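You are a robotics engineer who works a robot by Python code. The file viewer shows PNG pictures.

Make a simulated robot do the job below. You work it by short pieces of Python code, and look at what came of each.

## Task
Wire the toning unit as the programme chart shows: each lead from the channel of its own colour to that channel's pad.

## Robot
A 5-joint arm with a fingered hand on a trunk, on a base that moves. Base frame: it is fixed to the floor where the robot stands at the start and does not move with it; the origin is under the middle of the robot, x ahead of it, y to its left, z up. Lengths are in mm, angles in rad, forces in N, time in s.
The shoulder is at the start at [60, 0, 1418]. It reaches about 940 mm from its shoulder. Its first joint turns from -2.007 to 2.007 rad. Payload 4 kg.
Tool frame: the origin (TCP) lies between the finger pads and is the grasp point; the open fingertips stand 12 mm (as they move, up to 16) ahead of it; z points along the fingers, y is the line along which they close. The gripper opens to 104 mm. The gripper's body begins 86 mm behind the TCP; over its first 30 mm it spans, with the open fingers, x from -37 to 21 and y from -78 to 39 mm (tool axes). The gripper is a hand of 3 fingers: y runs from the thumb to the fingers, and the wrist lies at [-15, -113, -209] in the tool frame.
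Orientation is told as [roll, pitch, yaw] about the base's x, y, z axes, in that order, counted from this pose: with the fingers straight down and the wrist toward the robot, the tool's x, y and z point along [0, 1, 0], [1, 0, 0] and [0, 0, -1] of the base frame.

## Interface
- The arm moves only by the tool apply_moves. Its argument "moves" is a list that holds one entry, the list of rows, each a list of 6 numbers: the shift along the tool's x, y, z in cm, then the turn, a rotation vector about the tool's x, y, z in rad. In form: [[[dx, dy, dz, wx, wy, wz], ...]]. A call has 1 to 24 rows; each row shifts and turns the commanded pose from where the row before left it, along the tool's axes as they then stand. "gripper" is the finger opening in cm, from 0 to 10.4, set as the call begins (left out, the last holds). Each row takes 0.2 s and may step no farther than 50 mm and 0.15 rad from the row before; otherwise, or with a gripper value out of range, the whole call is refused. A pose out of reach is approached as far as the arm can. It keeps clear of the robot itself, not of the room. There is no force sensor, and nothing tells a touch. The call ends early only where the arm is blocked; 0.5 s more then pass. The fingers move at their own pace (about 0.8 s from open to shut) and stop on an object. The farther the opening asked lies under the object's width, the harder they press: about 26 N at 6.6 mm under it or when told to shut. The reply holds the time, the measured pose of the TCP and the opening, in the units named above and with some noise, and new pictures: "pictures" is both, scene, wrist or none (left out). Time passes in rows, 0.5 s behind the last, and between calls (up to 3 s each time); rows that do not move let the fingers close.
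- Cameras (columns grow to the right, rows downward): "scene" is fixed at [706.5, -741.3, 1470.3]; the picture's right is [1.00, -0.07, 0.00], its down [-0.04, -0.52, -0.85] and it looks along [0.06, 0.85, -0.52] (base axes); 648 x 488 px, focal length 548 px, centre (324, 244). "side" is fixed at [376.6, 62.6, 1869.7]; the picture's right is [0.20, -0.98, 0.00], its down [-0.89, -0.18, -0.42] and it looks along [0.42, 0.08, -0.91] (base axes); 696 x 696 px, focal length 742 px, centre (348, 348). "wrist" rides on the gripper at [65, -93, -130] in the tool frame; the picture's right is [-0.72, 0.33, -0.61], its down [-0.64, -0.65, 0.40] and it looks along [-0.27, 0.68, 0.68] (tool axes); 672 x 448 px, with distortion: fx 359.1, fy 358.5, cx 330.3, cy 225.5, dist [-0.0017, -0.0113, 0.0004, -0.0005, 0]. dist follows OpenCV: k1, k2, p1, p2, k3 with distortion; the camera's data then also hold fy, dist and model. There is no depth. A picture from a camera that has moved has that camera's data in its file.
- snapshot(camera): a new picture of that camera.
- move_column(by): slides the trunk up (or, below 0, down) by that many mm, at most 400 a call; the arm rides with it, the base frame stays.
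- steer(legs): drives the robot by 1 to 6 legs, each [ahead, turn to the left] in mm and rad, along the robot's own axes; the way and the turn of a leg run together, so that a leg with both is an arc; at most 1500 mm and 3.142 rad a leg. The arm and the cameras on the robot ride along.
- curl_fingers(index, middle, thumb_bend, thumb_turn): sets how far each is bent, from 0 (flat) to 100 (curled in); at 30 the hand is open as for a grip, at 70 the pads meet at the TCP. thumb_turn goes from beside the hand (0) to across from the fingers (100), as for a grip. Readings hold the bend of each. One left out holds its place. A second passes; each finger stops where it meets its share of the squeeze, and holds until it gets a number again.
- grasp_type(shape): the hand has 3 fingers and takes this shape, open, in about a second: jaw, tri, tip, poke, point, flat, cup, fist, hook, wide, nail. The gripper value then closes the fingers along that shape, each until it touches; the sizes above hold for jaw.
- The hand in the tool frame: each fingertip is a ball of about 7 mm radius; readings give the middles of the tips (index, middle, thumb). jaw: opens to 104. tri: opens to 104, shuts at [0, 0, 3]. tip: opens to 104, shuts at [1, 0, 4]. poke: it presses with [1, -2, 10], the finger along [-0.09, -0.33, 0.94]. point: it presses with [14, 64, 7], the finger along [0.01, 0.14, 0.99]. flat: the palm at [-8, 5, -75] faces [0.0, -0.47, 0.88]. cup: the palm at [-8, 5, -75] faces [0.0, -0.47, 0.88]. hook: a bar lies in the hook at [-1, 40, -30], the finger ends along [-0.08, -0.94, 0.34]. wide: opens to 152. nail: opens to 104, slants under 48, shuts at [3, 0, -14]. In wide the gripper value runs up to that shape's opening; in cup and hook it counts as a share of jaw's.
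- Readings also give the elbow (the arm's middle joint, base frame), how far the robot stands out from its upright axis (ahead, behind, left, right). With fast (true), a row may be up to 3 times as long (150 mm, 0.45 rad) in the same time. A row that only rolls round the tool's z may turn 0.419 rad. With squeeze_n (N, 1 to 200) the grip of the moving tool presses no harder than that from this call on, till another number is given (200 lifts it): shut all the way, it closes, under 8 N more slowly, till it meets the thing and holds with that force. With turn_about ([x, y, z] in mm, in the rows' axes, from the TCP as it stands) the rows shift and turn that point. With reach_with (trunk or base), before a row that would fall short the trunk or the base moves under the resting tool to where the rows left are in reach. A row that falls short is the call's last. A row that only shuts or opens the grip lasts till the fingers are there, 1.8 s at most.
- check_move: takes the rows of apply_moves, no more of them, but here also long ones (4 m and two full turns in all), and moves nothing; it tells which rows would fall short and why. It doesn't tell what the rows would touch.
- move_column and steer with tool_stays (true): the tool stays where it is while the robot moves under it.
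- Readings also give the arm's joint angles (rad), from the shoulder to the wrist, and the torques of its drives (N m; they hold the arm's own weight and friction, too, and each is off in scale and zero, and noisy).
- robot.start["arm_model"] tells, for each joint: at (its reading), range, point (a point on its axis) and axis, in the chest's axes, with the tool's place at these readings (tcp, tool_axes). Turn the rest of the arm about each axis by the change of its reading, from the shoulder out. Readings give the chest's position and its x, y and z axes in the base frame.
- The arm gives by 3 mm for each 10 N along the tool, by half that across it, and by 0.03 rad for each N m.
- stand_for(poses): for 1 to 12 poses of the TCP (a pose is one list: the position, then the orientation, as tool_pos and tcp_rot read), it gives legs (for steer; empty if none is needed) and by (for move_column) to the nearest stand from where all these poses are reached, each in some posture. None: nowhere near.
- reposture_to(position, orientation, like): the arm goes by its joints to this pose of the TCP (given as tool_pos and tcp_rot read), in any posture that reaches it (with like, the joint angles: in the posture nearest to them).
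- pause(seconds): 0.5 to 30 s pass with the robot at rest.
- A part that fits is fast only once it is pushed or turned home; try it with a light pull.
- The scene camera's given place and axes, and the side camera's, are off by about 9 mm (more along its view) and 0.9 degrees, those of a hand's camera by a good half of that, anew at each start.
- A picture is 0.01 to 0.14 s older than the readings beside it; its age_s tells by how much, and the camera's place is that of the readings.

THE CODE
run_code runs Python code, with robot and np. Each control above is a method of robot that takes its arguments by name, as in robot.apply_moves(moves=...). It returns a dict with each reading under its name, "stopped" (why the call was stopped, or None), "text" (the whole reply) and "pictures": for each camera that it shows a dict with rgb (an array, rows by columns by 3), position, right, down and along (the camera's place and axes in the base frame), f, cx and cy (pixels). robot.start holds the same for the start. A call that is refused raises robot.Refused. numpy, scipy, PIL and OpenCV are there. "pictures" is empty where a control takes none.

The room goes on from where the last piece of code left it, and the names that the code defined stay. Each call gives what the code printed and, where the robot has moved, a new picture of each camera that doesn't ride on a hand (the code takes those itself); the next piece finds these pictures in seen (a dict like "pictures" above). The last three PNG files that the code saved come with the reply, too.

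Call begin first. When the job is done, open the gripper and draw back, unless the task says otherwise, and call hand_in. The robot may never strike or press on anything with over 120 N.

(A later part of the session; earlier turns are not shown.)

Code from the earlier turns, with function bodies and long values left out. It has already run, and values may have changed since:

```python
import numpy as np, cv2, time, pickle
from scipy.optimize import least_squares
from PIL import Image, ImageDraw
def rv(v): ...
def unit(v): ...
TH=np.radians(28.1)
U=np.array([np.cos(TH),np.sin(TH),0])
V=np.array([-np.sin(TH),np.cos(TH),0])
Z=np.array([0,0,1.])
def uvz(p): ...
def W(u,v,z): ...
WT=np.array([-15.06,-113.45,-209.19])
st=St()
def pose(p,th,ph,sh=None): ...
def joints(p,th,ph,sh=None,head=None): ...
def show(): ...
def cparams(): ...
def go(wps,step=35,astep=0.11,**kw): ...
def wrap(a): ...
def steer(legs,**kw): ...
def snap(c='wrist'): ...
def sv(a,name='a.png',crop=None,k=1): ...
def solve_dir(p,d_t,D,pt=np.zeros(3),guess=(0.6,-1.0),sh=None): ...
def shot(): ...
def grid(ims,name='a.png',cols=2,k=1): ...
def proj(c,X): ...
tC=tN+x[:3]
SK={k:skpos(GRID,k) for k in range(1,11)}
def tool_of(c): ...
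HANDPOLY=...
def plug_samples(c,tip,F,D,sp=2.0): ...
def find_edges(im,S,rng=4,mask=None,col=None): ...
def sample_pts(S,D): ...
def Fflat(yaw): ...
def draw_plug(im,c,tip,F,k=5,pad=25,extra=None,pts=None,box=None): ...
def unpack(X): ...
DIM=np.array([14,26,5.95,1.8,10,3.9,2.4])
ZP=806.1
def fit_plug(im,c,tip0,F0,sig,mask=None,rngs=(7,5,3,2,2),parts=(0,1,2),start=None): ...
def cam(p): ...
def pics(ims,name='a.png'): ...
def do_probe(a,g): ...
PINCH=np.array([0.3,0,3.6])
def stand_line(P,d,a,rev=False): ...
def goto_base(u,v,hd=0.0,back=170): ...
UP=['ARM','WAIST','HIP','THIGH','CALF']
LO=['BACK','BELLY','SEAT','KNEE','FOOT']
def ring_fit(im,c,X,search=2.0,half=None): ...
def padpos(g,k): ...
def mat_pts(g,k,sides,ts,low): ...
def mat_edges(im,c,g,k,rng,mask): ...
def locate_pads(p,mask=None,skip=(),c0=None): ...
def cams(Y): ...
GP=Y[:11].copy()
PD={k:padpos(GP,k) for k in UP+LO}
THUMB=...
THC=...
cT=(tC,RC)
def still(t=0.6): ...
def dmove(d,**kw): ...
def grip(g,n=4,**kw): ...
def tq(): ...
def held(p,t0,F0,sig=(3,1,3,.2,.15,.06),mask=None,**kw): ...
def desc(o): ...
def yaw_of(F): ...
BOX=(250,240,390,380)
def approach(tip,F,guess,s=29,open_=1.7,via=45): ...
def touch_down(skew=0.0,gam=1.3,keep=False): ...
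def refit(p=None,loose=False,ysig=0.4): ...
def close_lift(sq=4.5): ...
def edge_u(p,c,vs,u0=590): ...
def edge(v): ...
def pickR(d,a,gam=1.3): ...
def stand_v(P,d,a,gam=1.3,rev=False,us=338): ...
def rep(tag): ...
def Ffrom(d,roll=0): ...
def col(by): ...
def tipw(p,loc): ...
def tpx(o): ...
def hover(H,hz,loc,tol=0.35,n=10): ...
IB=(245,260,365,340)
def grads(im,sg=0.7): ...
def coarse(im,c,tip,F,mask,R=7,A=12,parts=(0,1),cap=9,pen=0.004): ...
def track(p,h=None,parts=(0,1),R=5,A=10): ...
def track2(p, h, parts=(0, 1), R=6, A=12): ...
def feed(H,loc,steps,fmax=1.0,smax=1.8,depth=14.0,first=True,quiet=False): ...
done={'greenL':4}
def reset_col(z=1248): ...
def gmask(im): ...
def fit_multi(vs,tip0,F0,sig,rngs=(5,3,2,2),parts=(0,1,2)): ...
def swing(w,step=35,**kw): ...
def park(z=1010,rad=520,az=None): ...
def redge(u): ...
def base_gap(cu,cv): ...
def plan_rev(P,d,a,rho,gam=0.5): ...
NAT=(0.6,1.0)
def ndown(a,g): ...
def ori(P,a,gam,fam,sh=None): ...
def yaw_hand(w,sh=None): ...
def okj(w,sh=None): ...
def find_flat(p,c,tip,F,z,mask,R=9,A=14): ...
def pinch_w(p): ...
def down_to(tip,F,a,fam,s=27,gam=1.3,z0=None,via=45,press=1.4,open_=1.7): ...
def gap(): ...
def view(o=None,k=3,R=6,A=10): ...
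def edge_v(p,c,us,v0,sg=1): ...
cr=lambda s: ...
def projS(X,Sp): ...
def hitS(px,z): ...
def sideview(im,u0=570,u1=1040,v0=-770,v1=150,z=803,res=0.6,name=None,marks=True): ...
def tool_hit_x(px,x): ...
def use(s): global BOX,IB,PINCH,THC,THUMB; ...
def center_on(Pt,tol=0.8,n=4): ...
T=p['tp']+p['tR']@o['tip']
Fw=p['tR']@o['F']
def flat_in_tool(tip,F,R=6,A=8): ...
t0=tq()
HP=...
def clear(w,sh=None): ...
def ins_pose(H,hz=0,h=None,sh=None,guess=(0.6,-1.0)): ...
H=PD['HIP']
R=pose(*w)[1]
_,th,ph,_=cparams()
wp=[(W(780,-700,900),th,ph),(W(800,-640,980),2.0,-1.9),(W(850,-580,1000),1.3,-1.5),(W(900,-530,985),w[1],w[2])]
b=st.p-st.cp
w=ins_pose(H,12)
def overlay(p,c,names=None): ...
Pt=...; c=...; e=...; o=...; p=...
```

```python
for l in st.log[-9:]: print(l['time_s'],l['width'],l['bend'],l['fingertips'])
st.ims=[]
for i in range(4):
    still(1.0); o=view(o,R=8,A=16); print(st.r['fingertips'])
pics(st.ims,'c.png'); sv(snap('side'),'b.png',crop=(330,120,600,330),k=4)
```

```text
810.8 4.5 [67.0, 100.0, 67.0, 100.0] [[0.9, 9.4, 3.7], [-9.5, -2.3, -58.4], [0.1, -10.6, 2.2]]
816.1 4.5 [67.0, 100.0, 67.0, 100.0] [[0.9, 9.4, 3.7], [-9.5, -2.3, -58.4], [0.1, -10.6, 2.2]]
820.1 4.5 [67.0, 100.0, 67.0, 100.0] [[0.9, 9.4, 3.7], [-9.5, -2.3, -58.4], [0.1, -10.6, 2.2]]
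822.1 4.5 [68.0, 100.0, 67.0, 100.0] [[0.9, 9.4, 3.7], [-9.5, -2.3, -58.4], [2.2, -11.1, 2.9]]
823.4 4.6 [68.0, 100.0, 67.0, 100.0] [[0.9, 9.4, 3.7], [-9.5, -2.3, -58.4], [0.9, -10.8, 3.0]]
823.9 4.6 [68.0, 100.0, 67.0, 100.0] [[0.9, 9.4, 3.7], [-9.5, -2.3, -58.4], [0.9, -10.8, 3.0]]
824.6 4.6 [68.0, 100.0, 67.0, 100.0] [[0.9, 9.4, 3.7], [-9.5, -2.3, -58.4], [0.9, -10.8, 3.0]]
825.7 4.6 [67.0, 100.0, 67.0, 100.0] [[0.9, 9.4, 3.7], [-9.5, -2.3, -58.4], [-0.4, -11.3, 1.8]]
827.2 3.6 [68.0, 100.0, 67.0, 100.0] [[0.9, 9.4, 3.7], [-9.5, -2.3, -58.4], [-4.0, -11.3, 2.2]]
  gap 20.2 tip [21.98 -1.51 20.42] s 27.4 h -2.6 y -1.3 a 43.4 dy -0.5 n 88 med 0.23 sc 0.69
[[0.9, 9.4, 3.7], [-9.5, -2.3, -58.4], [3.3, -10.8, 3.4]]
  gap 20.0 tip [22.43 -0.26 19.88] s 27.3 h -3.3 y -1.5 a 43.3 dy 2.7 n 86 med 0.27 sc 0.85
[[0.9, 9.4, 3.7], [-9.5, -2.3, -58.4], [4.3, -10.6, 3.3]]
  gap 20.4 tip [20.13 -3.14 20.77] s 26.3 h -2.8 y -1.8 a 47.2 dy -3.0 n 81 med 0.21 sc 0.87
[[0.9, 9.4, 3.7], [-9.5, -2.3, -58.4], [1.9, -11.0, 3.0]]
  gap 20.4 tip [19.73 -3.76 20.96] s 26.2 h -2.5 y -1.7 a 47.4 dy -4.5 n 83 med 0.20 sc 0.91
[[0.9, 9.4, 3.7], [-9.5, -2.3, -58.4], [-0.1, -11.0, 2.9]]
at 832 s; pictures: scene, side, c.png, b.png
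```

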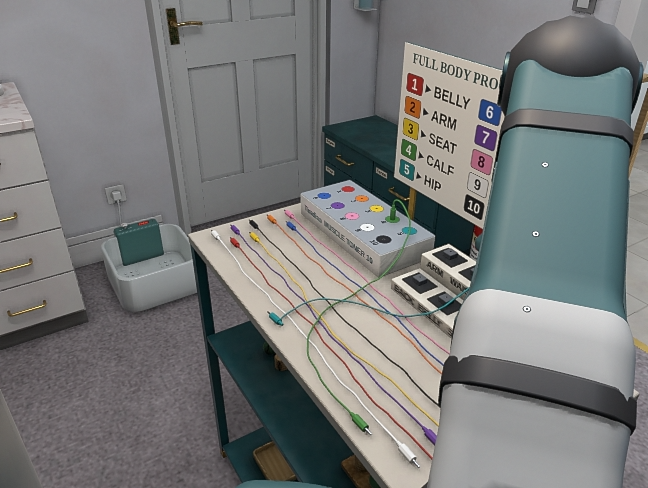

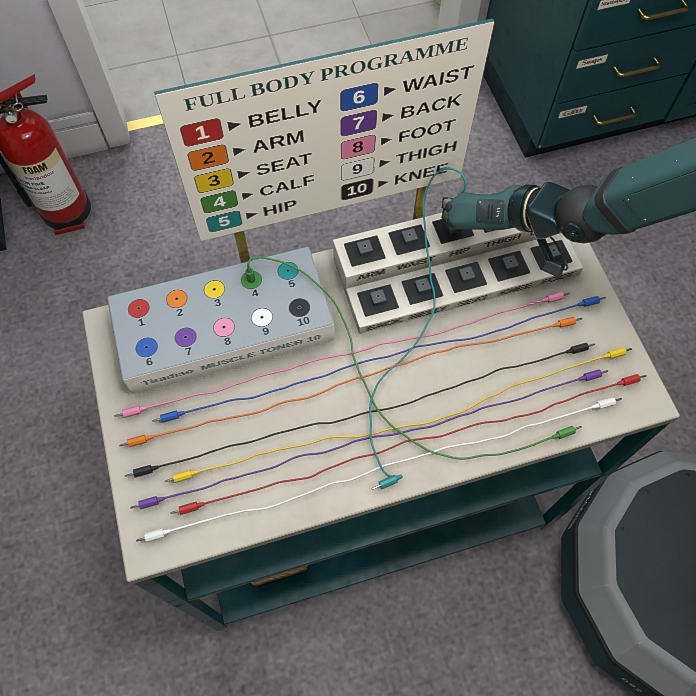

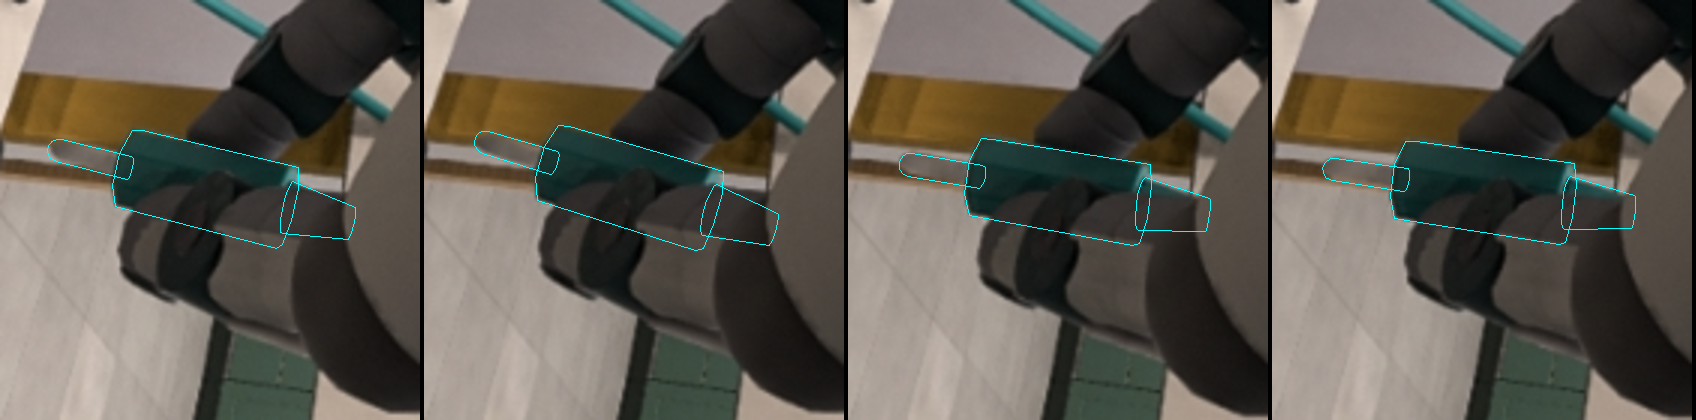

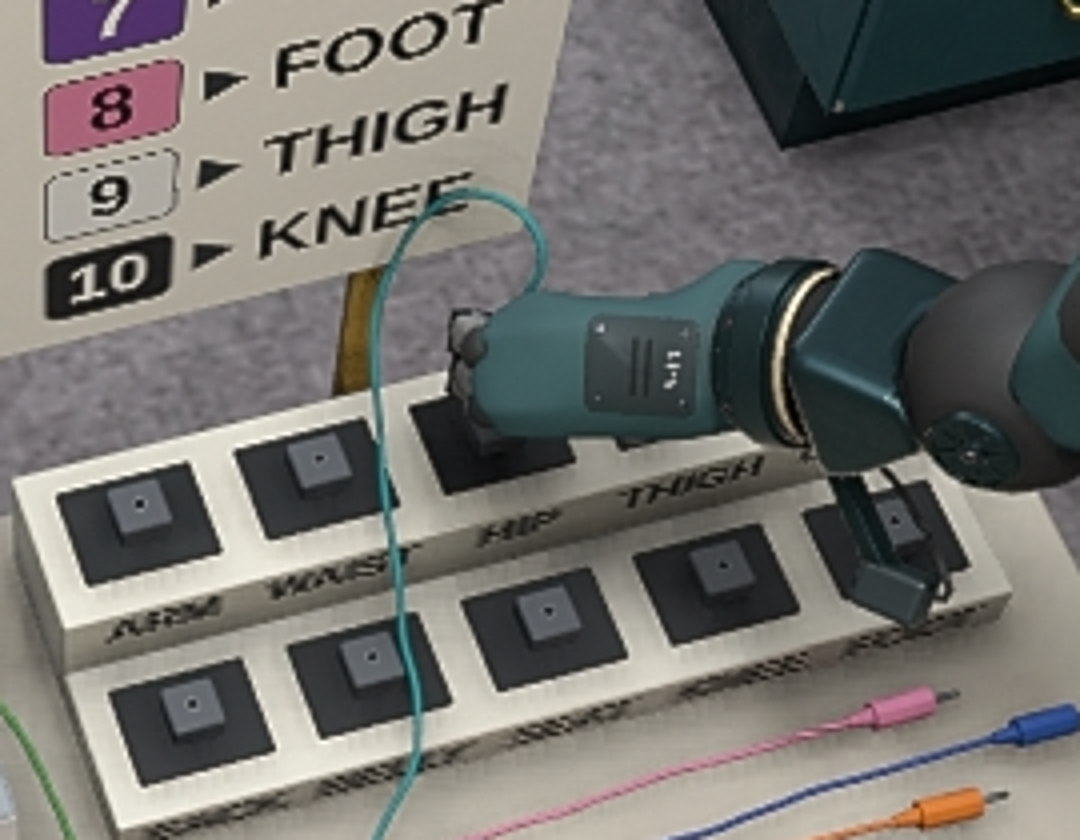

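```python
ps=[]
for i in range(16):
    still(0.5); ps.append(shot()); print(st.r['time_s'],st.r['width'],st.r['fingertips'][0],st.r['fingertips'][2])
grid([p['rgb'][265:355,250:380] for p in ps],'a.png',cols=4,k=2.5)
```

```text
832.0 3.9 [0.9, 9.4, 3.7] [-0.1, -11.0, 2.9]
832.6 3.9 [0.9, 9.4, 3.7] [-0.1, -11.0, 2.9]
833.1 3.9 [0.9, 9.4, 3.7] [-0.1, -11.0, 2.9]
833.6 3.9 [0.9, 9.4, 3.7] [-0.1, -11.0, 2.9]
834.1 3.9 [0.9, 9.4, 3.7] [-0.1, -11.0, 2.9]
834.6 3.9 [0.9, 9.4, 3.7] [-0.1, -11.0, 2.9]
835.1 3.9 [0.9, 9.4, 3.7] [-0.1, -11.0, 2.9]
835.6 3.9 [0.9, 9.4, 3.7] [-0.1, -11.0, 2.9]
836.1 3.9 [0.9, 9.4, 3.7] [-0.1, -11.0, 2.9]
836.6 3.9 [0.9, 9.4, 3.7] [-0.1, -11.0, 2.9]
837.1 3.9 [0.9, 9.4, 3.7] [-0.1, -11.0, 2.9]
837.7 3.9 [0.9, 9.4, 3.7] [-0.1, -11.0, 2.9]
838.2 3.9 [0.9, 9.4, 3.7] [-0.1, -11.0, 2.9]
838.7 3.9 [0.9, 9.4, 3.7] [-0.1, -11.0, 2.9]
839.2 3.9 [0.9, 9.4, 3.7] [-0.1, -11.0, 2.9]
839.7 3.9 [0.9, 9.4, 3.7] [-0.1, -11.0, 2.9]
at 840 s; pictures: scene, side, a.png
```

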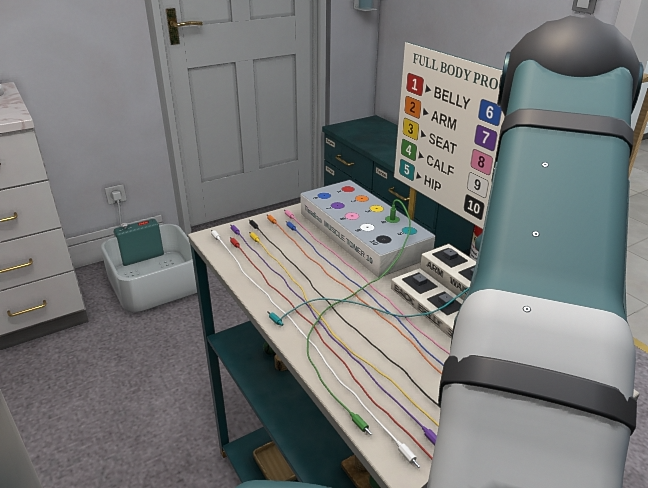

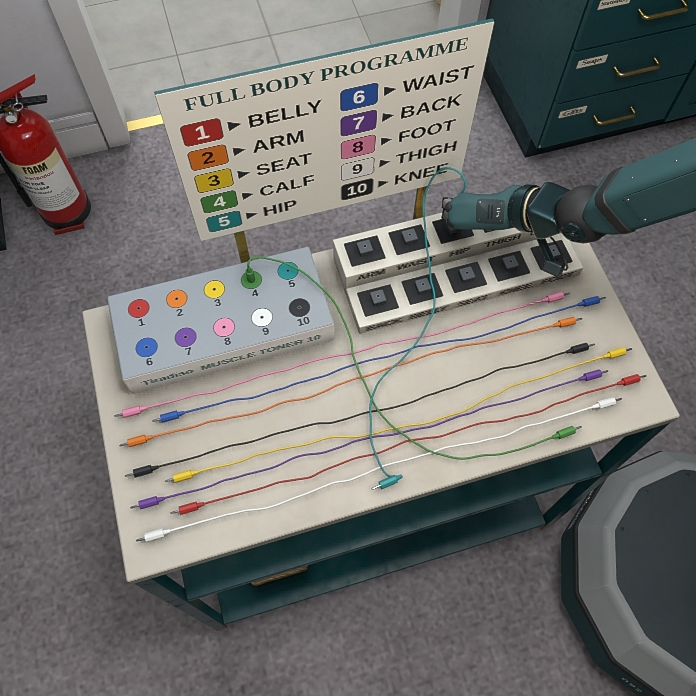

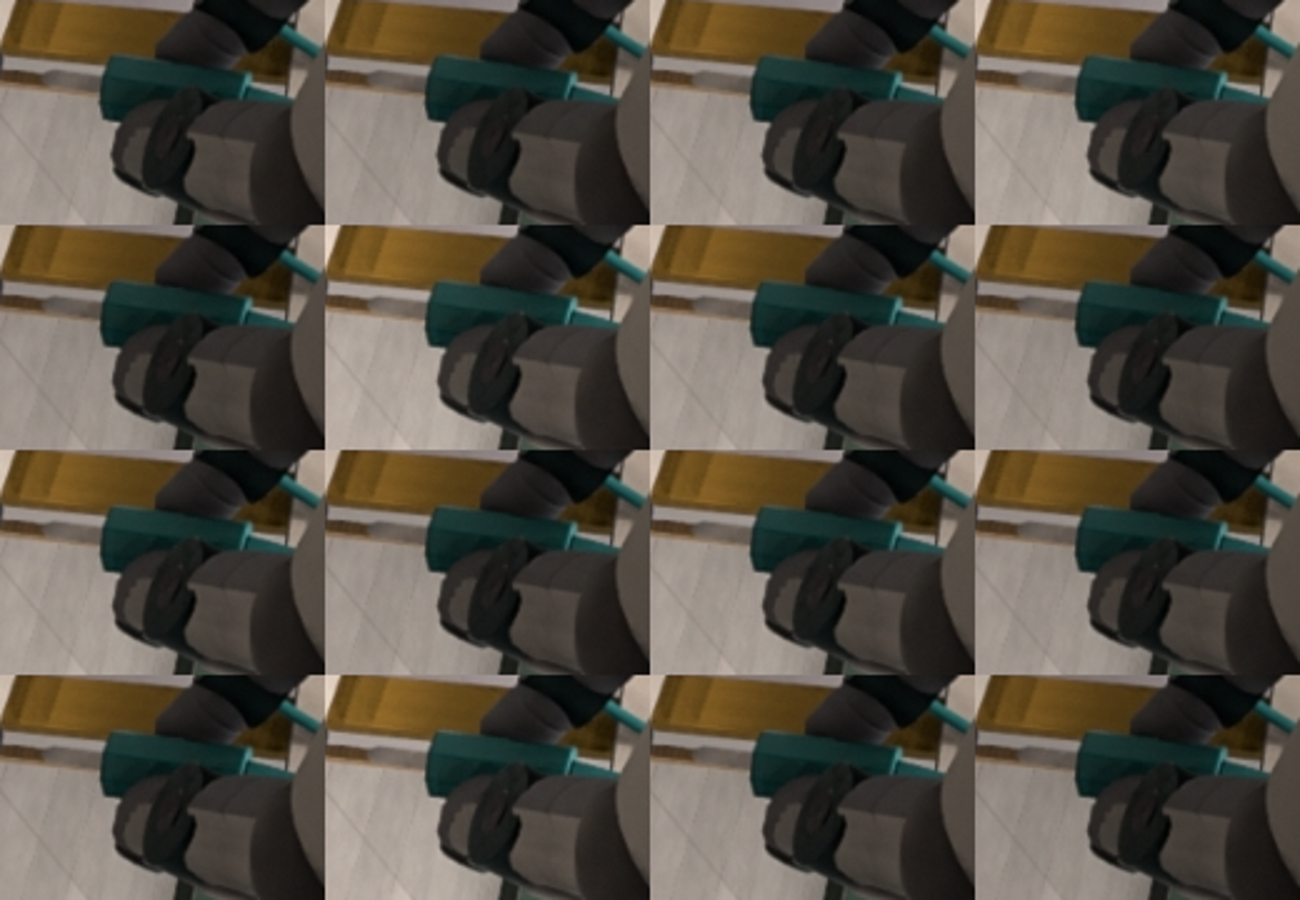

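```python
src='''
def par_of(o):
    d=o['F'][:,0]; s=(o['tip']-PINCH)@d; ctr=o['tip']-s*d; nn=unit([-d[2],0,d[0]])
    return np.array([s,(ctr-PINCH)@nn,ctr[1],np.degrees(np.arctan2(d[2],d[0])),np.degrees(np.arcsin(d[1])),0.])
def of_par(x):
    a,dy=np.radians(x[3:5]); d=np.array([np.cos(a)*np.cos(dy),np.sin(dy),np.sin(a)*np.cos(dy)]); nn=np.array([-np.sin(a),0,np.cos(a)]); m=np.cross(nn,d); m=m*np.sign(m[1])
    ctr=PINCH+x[1]*nn+m*(x[2]-PINCH[1])/m[1]; return ctr+x[0]*d,Ffrom(d,np.radians(x[5]))
def est(p,ref,start=None,parts=(0,1,2),R=8,A=16,yo=-0.3):
    start=ref if start is None else start
    t=track2(p,start,R=R,A=A); x=par_of(t); x0=par_of(ref); ft=np.array(st.r['fingertips']); L=unit(ft[0]-ft[2])
    for rng in (2.5,2,1.5):
        S,_=plug_samples(cT,*of_par(x),DIM,sp=1.5); e,ok,_=find_edges(p['rgb'],S,rng,THC); ok&=np.isin(S[:,0],parts); P=sample_pts(S[ok],DIM); e=e[ok]; n=S[ok,6:8]
        def f(x):
            tip,F=of_par(x); r=((proj(cT,tip+P@F.T)-e)*n).sum(1)/0.5; r=np.sign(r)*np.sqrt(2*(np.sqrt(1+r*r)-1))*0.45
            return np.r_[r,(x[2]-(ft[0][1]+ft[2][1])/2-yo)/0.5,np.degrees(F[:,0]@L)/3,(x[3]-x0[3])/3,(x[1]-x0[1])/1.0,(x[0]-x0[0])/3,x[5]/6]
        s=least_squares(f,x,x_scale=[1,1,1,2,2,4]); x=s.x
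    tip,F=of_par(x); med=np.median(np.abs(((proj(cT,tip+P@F.T)-e)*n).sum(1)))
    return dict(tip=tip,F=F,n=len(P),med=med,sc=t['sc'],img=p)
def hover(H,hz,loc,tol=0.45,n=8,quiet=False):
    cur=st.h
    for i in range(n):
        p=shot(); c,k,_=loc(p); Pt,Rt=tool_of(c); o=est(p,st.ref,cur); T_=Pt+Rt@o['tip']; e=H+[0,0,hz]-T_
        tilt=np.degrees(np.arccos(-(Rt@o['F'][:,0])[2]))
        if not quiet: print(' err',uvz(e),k,'tilt %.1f'%tilt,desc(o),'sc %.2f'%o['sc'])
        if o['sc']<0.6 or o['med']>0.5 or k==0: print('poor fit'); st.now=o; return p,c,None
        cur=o
        if np.linalg.norm(e[:2])<tol and abs(e[2])<1.3: st.now=st.h=o; return p,c,-e[2]+hz
        dmove(e*(1 if np.linalg.norm(e)>1.5 else 0.7),step=6,tail=2)
    st.now=st.h=o; return p,c,None
'''
open('lib23.py','w').write(src); exec(src)
st.ref=st.h; p=shot(); o=est(p,st.ref,o); print(desc(st.ref)); print(desc(o),o['sc']); st.h=o
w=ins_pose(H,10); b=st.p-st.cp; go([(w[0]-b,w[1],w[2])],step=8,tail=3)
p,c,hz=hover(H,2.5,locate_pads); print(hz)
sv(draw_plug(p['rgb'],cT,st.now['tip'],st.now['F'],k=7,box=(220,255,370,345),extra=proj(c,H)),'a.png')
```

```text
tip [19.3  -4.51 21.02] s 26.1 h -2.0 y -1.5 a 47.1 dy -6.7 n 85 med 0.20
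tip [19.21 -3.67 21.61] s 26.4 h -1.6 y -1.2 a 47.2 dy -5.3 n 93 med 0.17 0.9089249635131617
 err [ 0.07  0.56 -7.56] 256 tilt 0.2 tip [19.04 -3.48 21.79] s 26.3 h -1.5 y -1.2 a 47.7 dy -4.9 n 91 med 0.15 sc 0.87
 err [0.4  0.6  0.38] 255 tilt 0.7 tip [19.26 -3.74 21.54] s 26.4 h -1.6 y -1.2 a 47.0 dy -5.5 n 92 med 0.18 sc 0.88
 err [0.23 0.32 0.53] 255 tilt 0.5 tip [19.36 -3.43 21.96] s 26.7 h -1.4 y -1.2 a 47.2 dy -4.7 n 93 med 0.16 sc 0.88
1.9698273936825217
at 842 s; pictures: scene, side, a.png
```

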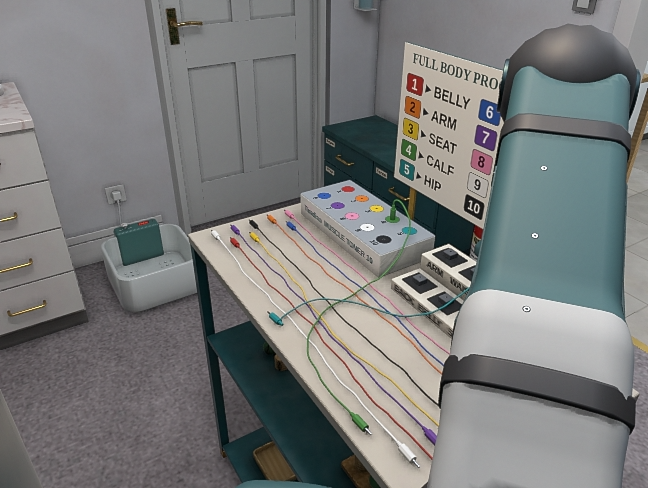

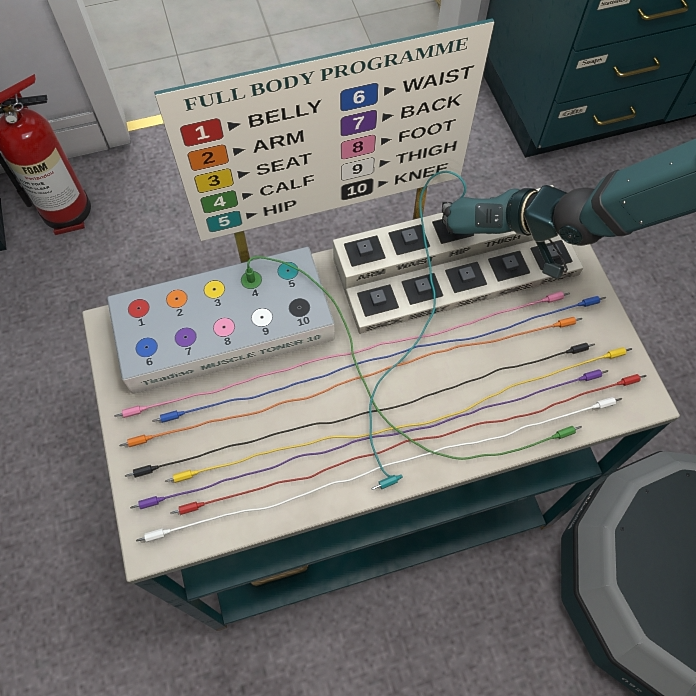

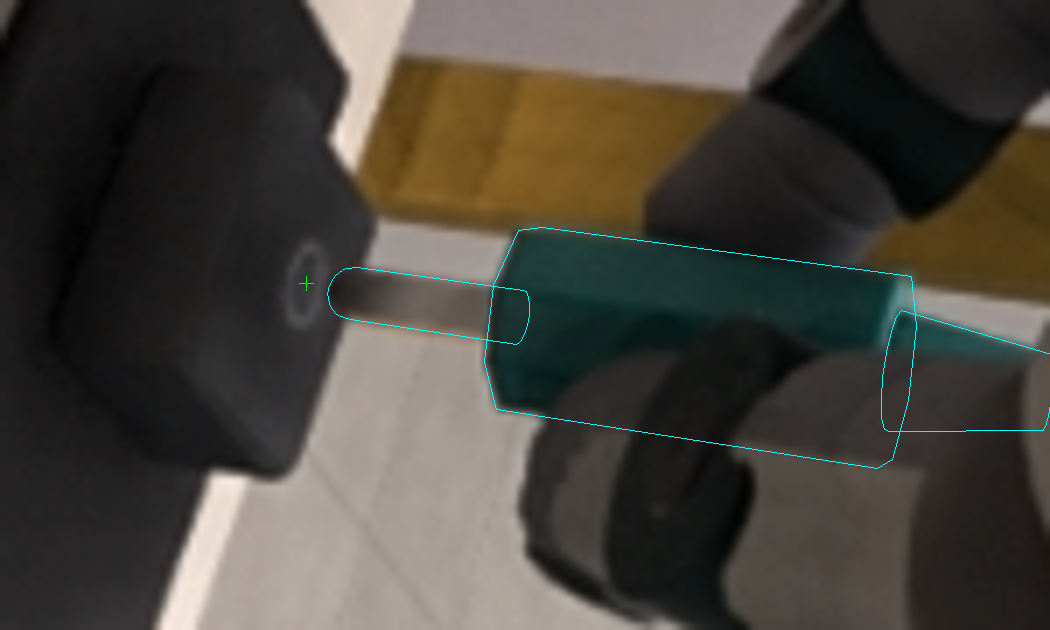

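```python
dep=feed(H,locate_pads,[hz+0.3]+[1]*4,fmax=0.35,smax=1.0,depth=3.2); grid(st.ims,'b.png',cols=3)
```

```text
[-0.17 -0.17  0.04] depth -0.0 slip [-0. -0. -0.] rot 0 sc 0.82 dq [0.05 0.16 0.03] n255
[-0.22 -0.18 -0.71] depth 0.7 slip [-0. -0. -0.] rot 0 sc 0.85 dq [ 0.61 -0.4  -0.07] n257
[-0.28 -0.15 -2.23] depth 1.8 slip [ 0.18 -0.1   0.47] rot 0 sc 0.78 dq [ 0.47 -0.35  0.01] n256
[-0.1   0.01 -2.27] depth 2.0 slip [0.04 0.05 0.22] rot 0 sc 0.79 dq [0.24 0.29 0.07] n256
[-0.    0.03 -2.99] depth 2.8 slip [0.04 0.05 0.22] rot 0 sc 0.77 dq [1.41 0.34 0.27] n255
at 845 s; pictures: scene, side, b.png
```

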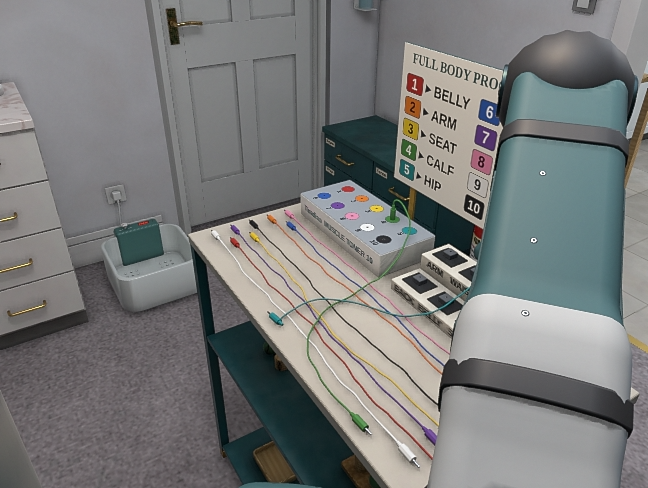

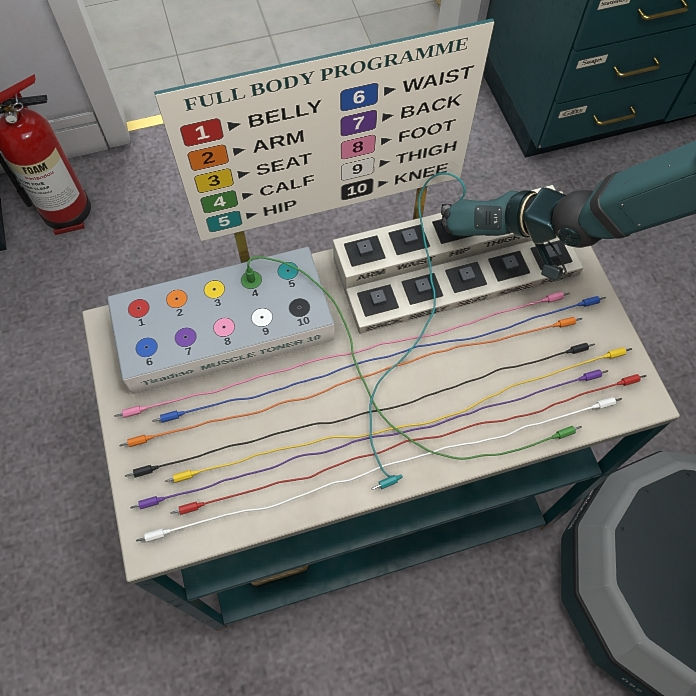

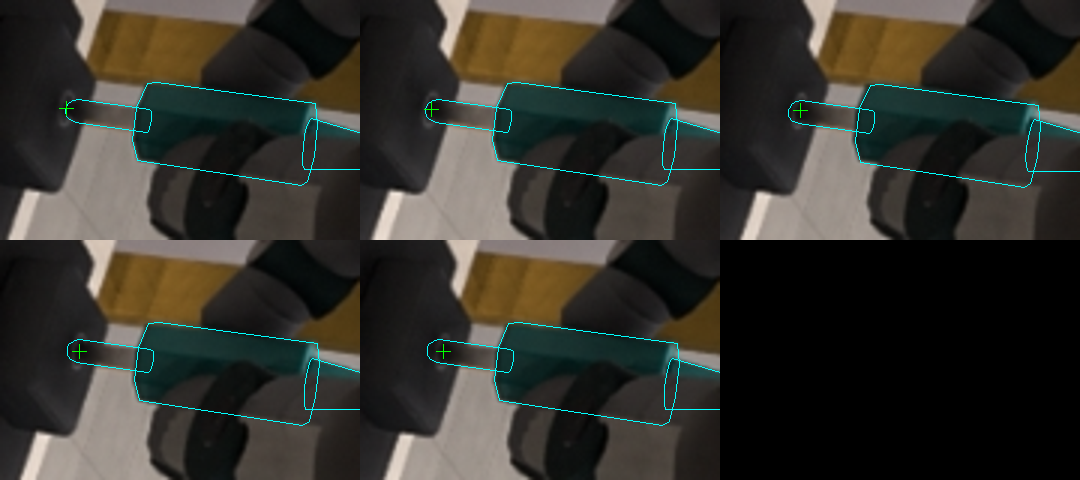

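```python
st.ims=[]; dep=feed(H,locate_pads,[1.0]*22,fmax=3.8,smax=3.5,depth=13.6,first=False); grid(st.ims[-6:],'a.png',cols=3)
```

```text
[-0.03  0.02 -4.27] depth 3.8 slip [0.08 0.1  0.45] rot 0 sc 0.74 dq [1.28 0.98 0.43] n252
[-0.19  0.06 -4.43] depth 3.8 slip [0.12 0.15 0.67] rot 0 sc 0.73 dq [2.28 1.6  0.57] n254
[-0.19  0.11 -5.06] depth 4.6 slip [0.08 0.1  0.45] rot 0 sc 0.71 dq [2.94 1.62 0.71] n256
[-0.13  0.2  -5.5 ] depth 5.0 slip [ 0.18 -0.1   0.47] rot 0 sc 0.88 dq [3.07 1.67 0.84] n255
[-0.44  0.1  -7.73] depth 7.5 slip [ 0.23 -0.37  0.25] rot -1 sc 0.87 dq [2.58 0.94 0.6 ] n260
[-0.16  0.21 -8.14] depth 7.7 slip [ 0.18 -0.1   0.47] rot 0 sc 0.87 dq [3.2  1.37 0.78] n258
[-0.21  0.23 -8.3 ] depth 7.8 slip [ 0.18 -0.1   0.47] rot 0 sc 0.87 dq [3.3  1.6  0.81] n260
[-0.1   0.46 -9.46] depth 8.5 slip [ 0.35 -0.22  0.92] rot -1 sc 0.85 dq [3.77 1.97 1.04] n254
[-0.21  0.6  -9.57] depth 8.7 slip [ 0.35 -0.22  0.92] rot -1 sc 0.83 dq [4.32 2.45 1.24] n254
[ -0.15   0.67 -10.02] depth 9.3 slip [ 0.5  -0.71  0.71] rot -3 sc 0.82 dq [4.96 3.05 1.45] n256
[  0.03   0.72 -10.93] depth 10.0 slip [ 0.54 -0.65  0.95] rot -2 sc 0.82 dq [5.67 3.42 1.76] n257
[ -0.13   0.69 -10.96] depth 10.0 slip [ 0.35 -0.22  0.92] rot -1 sc 0.83 dq [7.09 3.89 1.82] n259
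[ -0.1    0.79 -13.15] depth 12.2 slip [ 0.54 -0.64  0.95] rot -2 sc 0.76 dq [5.54 2.82 1.42] n261
[ -0.19   0.68 -13.91] depth 13.2 slip [ 0.22 -0.05  0.7 ] rot 0 sc 0.77 dq [6.05 2.85 1.52] n263
[ -0.15   0.53 -14.46] depth 13.8 slip [ 0.31 -0.27  0.7 ] rot -1 sc 0.75 dq [6.06 2.82 1.51] n262
at 854 s; pictures: scene, side, a.png
```

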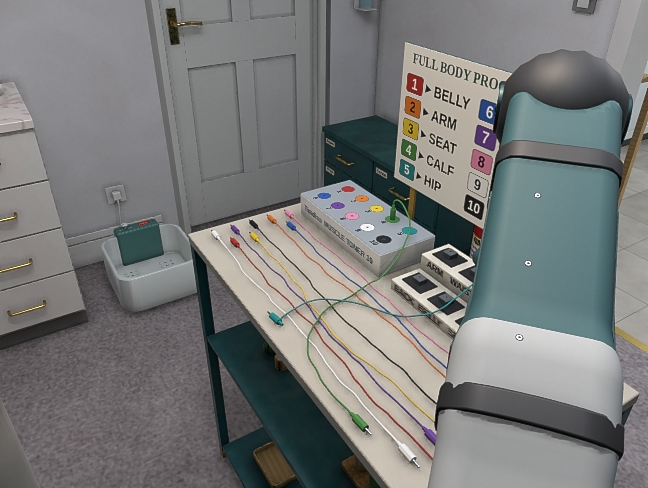

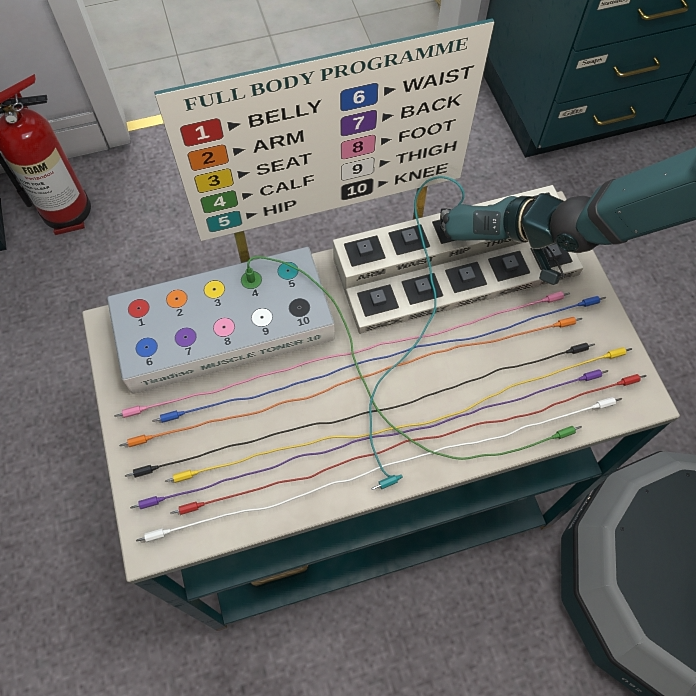

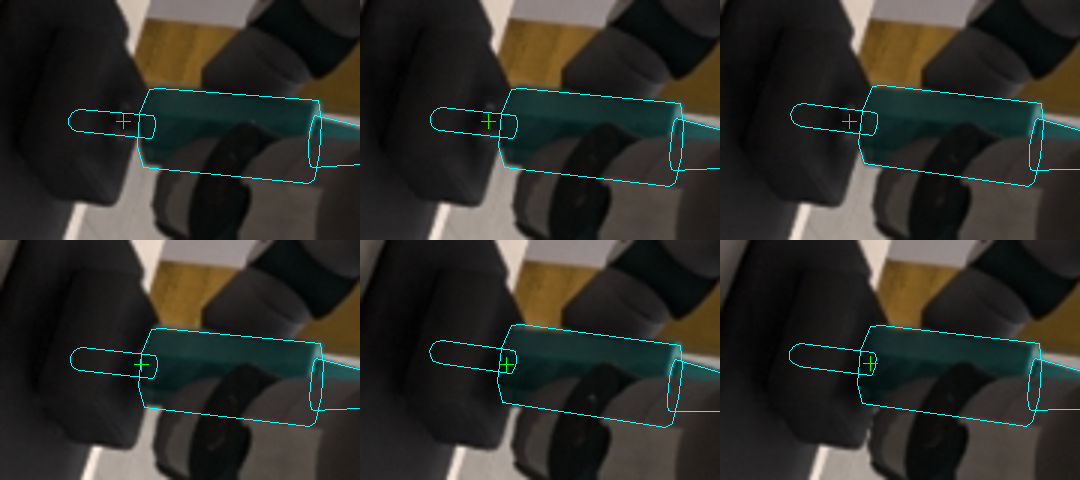

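```python
st.ims=[]; dep=feed(H,locate_pads,[1.0]*3,fmax=2.4,smax=3.5,depth=16,first=False)
def unload(H,loc,pull=-0.5):
    for i in range(16):
        col(1.2); dt=(tq()-st.t0)[3]
        if dt<pull: break
    d=feed(H,loc,[0.01],first=False,fmax=9) if False else None
    p=shot(); c,k,_=loc(p); Pt,Rt=tool_of(c); cur=track2(p,st.now,parts=(1,)); dep=(H-(Pt+Rt@cur['tip']))[2]
    print('pull %.2f after %d steps: depth %.1f n%d sc %.2f'%(dt,i+1,dep,k,cur['sc'])); st.ims.append(draw_plug(p['rgb'],cT,cur['tip'],cur['F'],k=3,box=IB,extra=proj(c,H)))
    for i in range(6):
        col(-1.0)
        if (tq()-st.t0)[3]>-0.1: break
    return dep
dep=unload(H,locate_pads); grid(st.ims,'b.png',cols=4)
```

```text
[ -0.04   0.55 -15.09] depth 16.4 slip [-0.34 -0.07 -1.29] rot 2 sc 0.74 dq [7.06 3.22 1.79] n256
pull -0.79 after 7 steps: depth 13.1 n254 sc 0.72
at 860 s; pictures: scene, side, b.png
```

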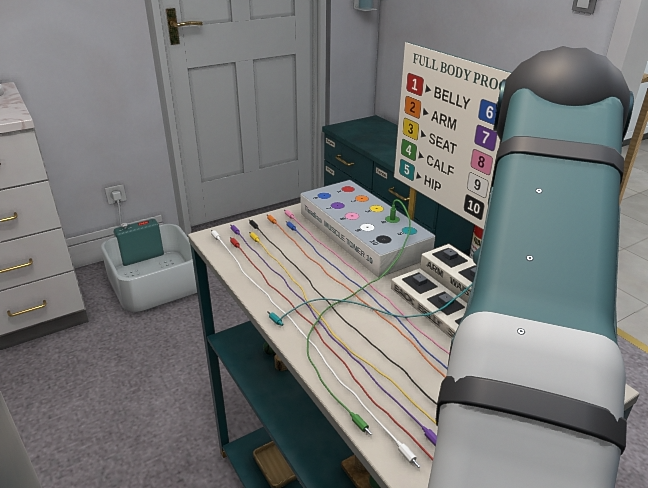

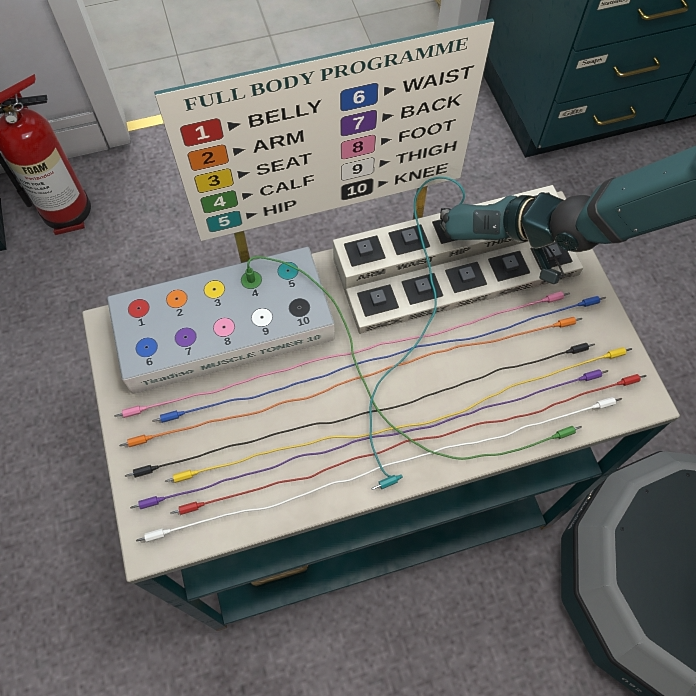

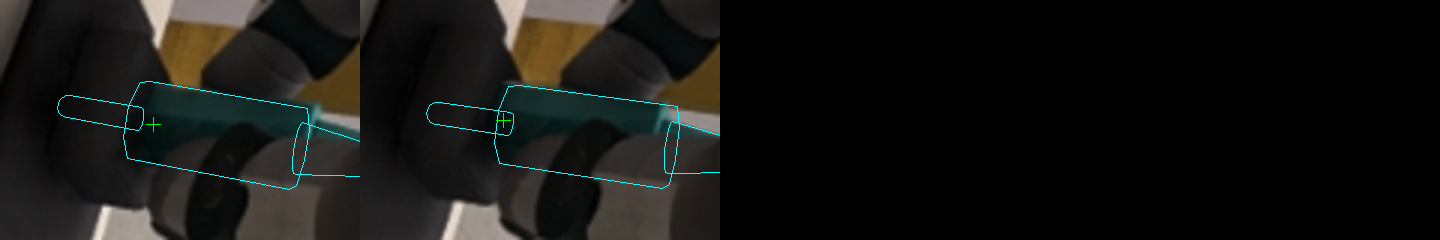

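```python
def seat(H,loc,f=2.4,n=12):
    L=[]
    for i in range(n):
        col(-1.0); p=shot(); c,k,_=loc(p); Pt,Rt=tool_of(c); dt=(tq()-st.t0)[3]; L.append((round(float((H-(Pt+Rt@st.now['tip']))[2]),1),round(float(dt),2)))
        if dt>f: break
    for i in range(16):
        col(1.2); dt=(tq()-st.t0)[3]
        if dt<0.25: break
    print('seat',L,'left %.2f'%dt)
def release(back=45,up=35):
    grip(2.0,5,squeeze_n=200); p=shot(); hz_=unit(st.cR[:,2]*[1,1,0]); dmove(-hz_*14+[0,0,3],step=7); dmove(-hz_*(back-14)+[0,0,up],step=12,tail=2); return p
seat(H,locate_pads); p0=release(); p=shot(); c,k,_=locate_pads(p)
def check_home(p,c,H,mask=THUMB):
    Fv=np.array([-Z,V,U]).T; best=None
    for roll in (0,15,30):
        o=fit_plug(p['rgb'],c,H-[0,0,13.5],Fv@rv([np.radians(roll),0,0]),[2.5,.2,.2,.2,.02,.02],mask,rngs=(5,3,2,2),parts=(1,2))
        if best is None or o['med']<best['med']: best=o
    o=best; print('depth %.1f tilt %.1f n %d med %.2f'%((H-o['tip'])[2],np.degrees(np.arccos(-o['F'][2,0])),o['n'],o['med'])); return draw_plug(p['rgb'],c,o['tip'],o['F'],k=5,pad=20,extra=proj(c,H))
pics([check_home(p0,locate_pads(p0)[0],H),check_home(p,c,H)],'c.png')
```

```text
seat [(14.1, 0.44), (14.4, 0.74), (14.7, 1.32), (14.8, 1.43), (15.2, 1.78), (15.2, 1.96), (15.4, 2.13), (15.7, 2.51)] left -0.07
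depth 14.4 tilt 0.3 n 70 med 0.13
depth 14.4 tilt 0.3 n 68 med 0.07
at 872 s; pictures: scene, side, c.png
```

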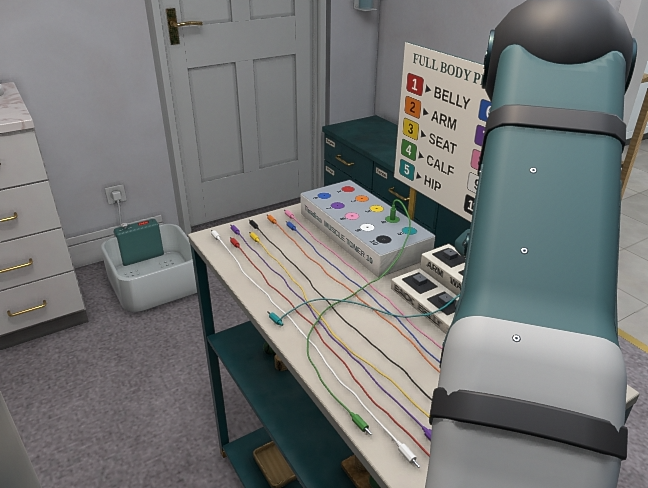

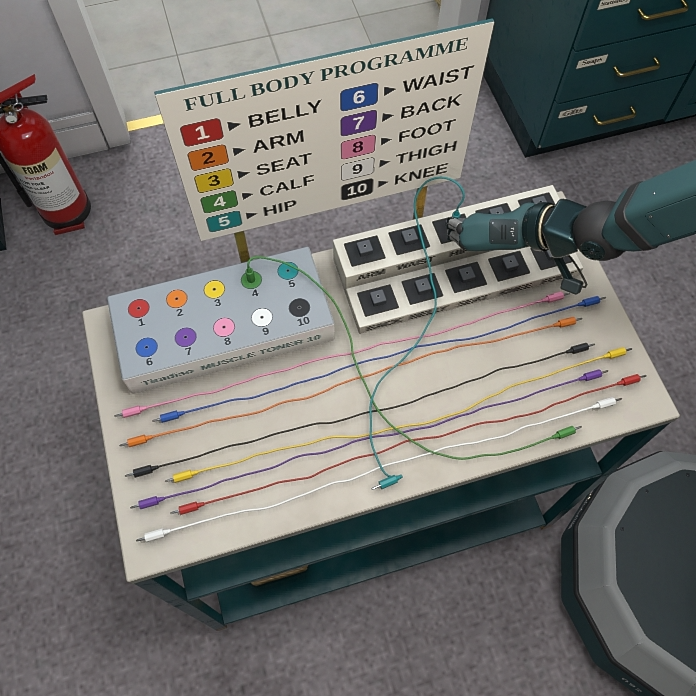

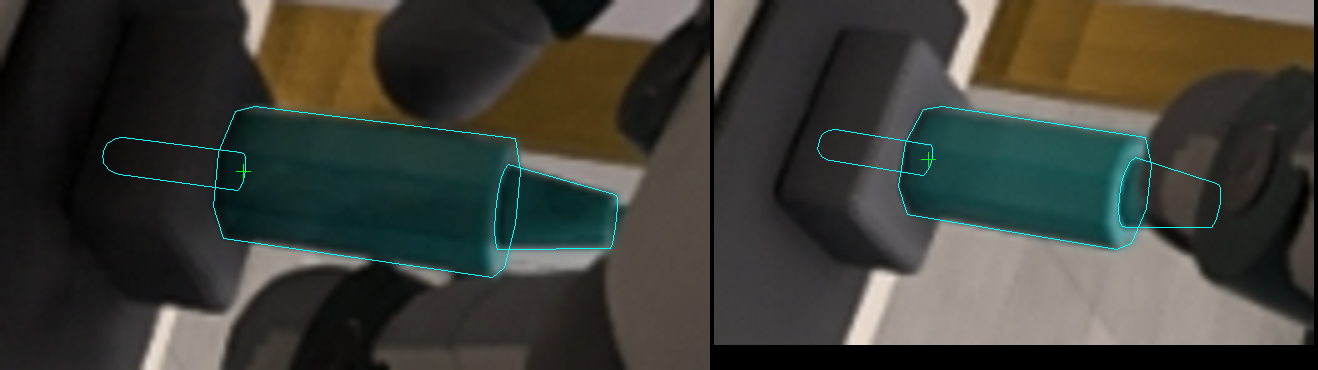

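```python
done['tealR']='HIP'
_,th,ph,_=cparams(); go([(st.cp+W(-70,-20,70),th,ph)]); park(z=1030); show()
im=snap('side'); sideview(im,580,720,-640,-180,z=806,res=0.4,name='a.png')
hd=st.head-TH; back=(uvz(st.chest)[0]-245)/np.cos(hd); steer([[-back,0]]); steer([[0,wrap(TH+np.pi/2-st.head)]]); print(st.r['stands out'])
```

```text
uvz [ 843.92 -607.96 1029.4 ] az/th/ph deg [34.32 37.53  0.29] off -0.0019 w 19.4 q [ 0.03  0.28  2.28 -0.33  0.  ] sh [ 422.12 -913.8  1159.9 ] head 35.9 err [ 0.17  0.59 -0.6 ] [-0.18  0.28 -0.21]
base [  239.99 -1046.04  1159.2 ] head 36.0 []
base [  239.72 -1046.12  1159.3 ] head 89.2 []
[616.0, 286.0, 326.0, 326.0]
at 880 s; pictures: scene, side, a.png
```

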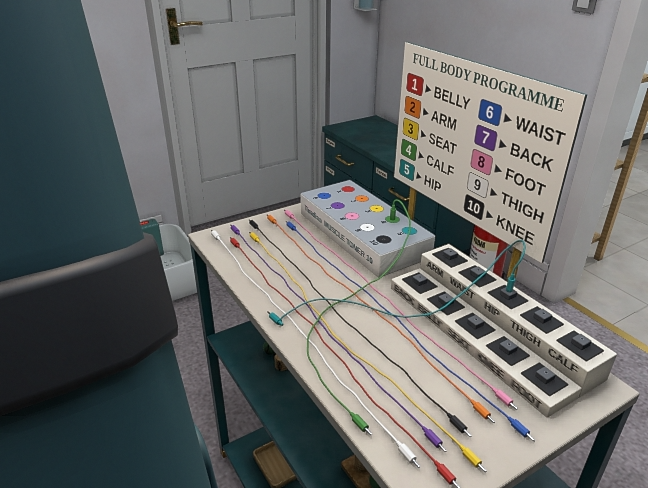

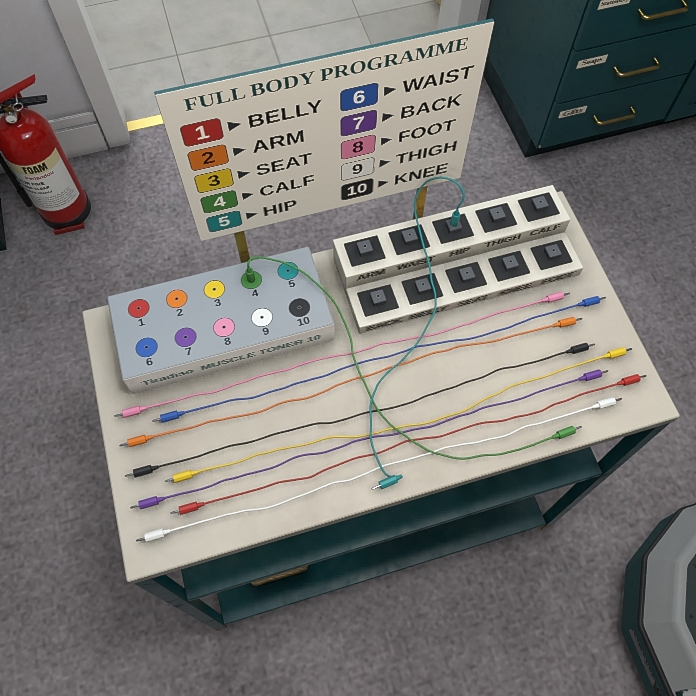

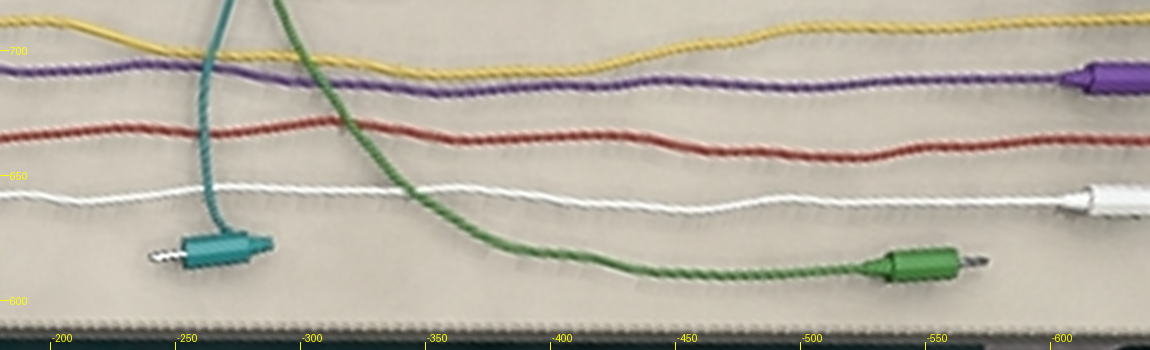

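```python
src='''
def rail(vs,u=246):
    # shoulder to v=vs, base heading along +v
    for it in range(2):
        c=uvz(st.chest); dv=vs-60-c[1]
        if abs(dv)<6: break
        want=np.pi/2-np.clip(np.arctan((u-c[0])/dv) if abs(dv)>60 else 0,-0.06,0.06); t=wrap(TH+want-st.head)
        steer(([[0,t]] if abs(t)>0.008 else [])+[[dv,0]])
        if abs(uvz(st.chest)[1]+60-vs)<12: break
'''
open('lib24.py','w').write(src); exec(src)
tip=W(617,-240,ZP); F=Fflat(np.radians(97)); P=tip-27*F[:,0]
for a in (45,50): 
    vs=stand_v(P,F[:,0],a,0.5,us=246); sh=W(246,vs,1160); w=ins_pose(SK[5],-14,sh=sh); print(a,vs,okj(w,sh),joints(*w,sh=sh)['D'] if joints(*w,sh=sh) else None)
park(z=1030,az=TH+np.radians(50)); rail(-700); use('tip'); w=ori(P+[0,0,50]-W(15,0,0),48,0,NAT); go([w],tail=2); p=shot(); sv(p,'b.png',k=2); print(yaw_hand(w))
```

```text
45 -782.2960709665272 False None
50 -824.4452931047178 False None
base [ 242.74 -760.02 1159.4 ] head 89.6 []
91.43230507043023
at 888 s; pictures: scene, side, b.png
```

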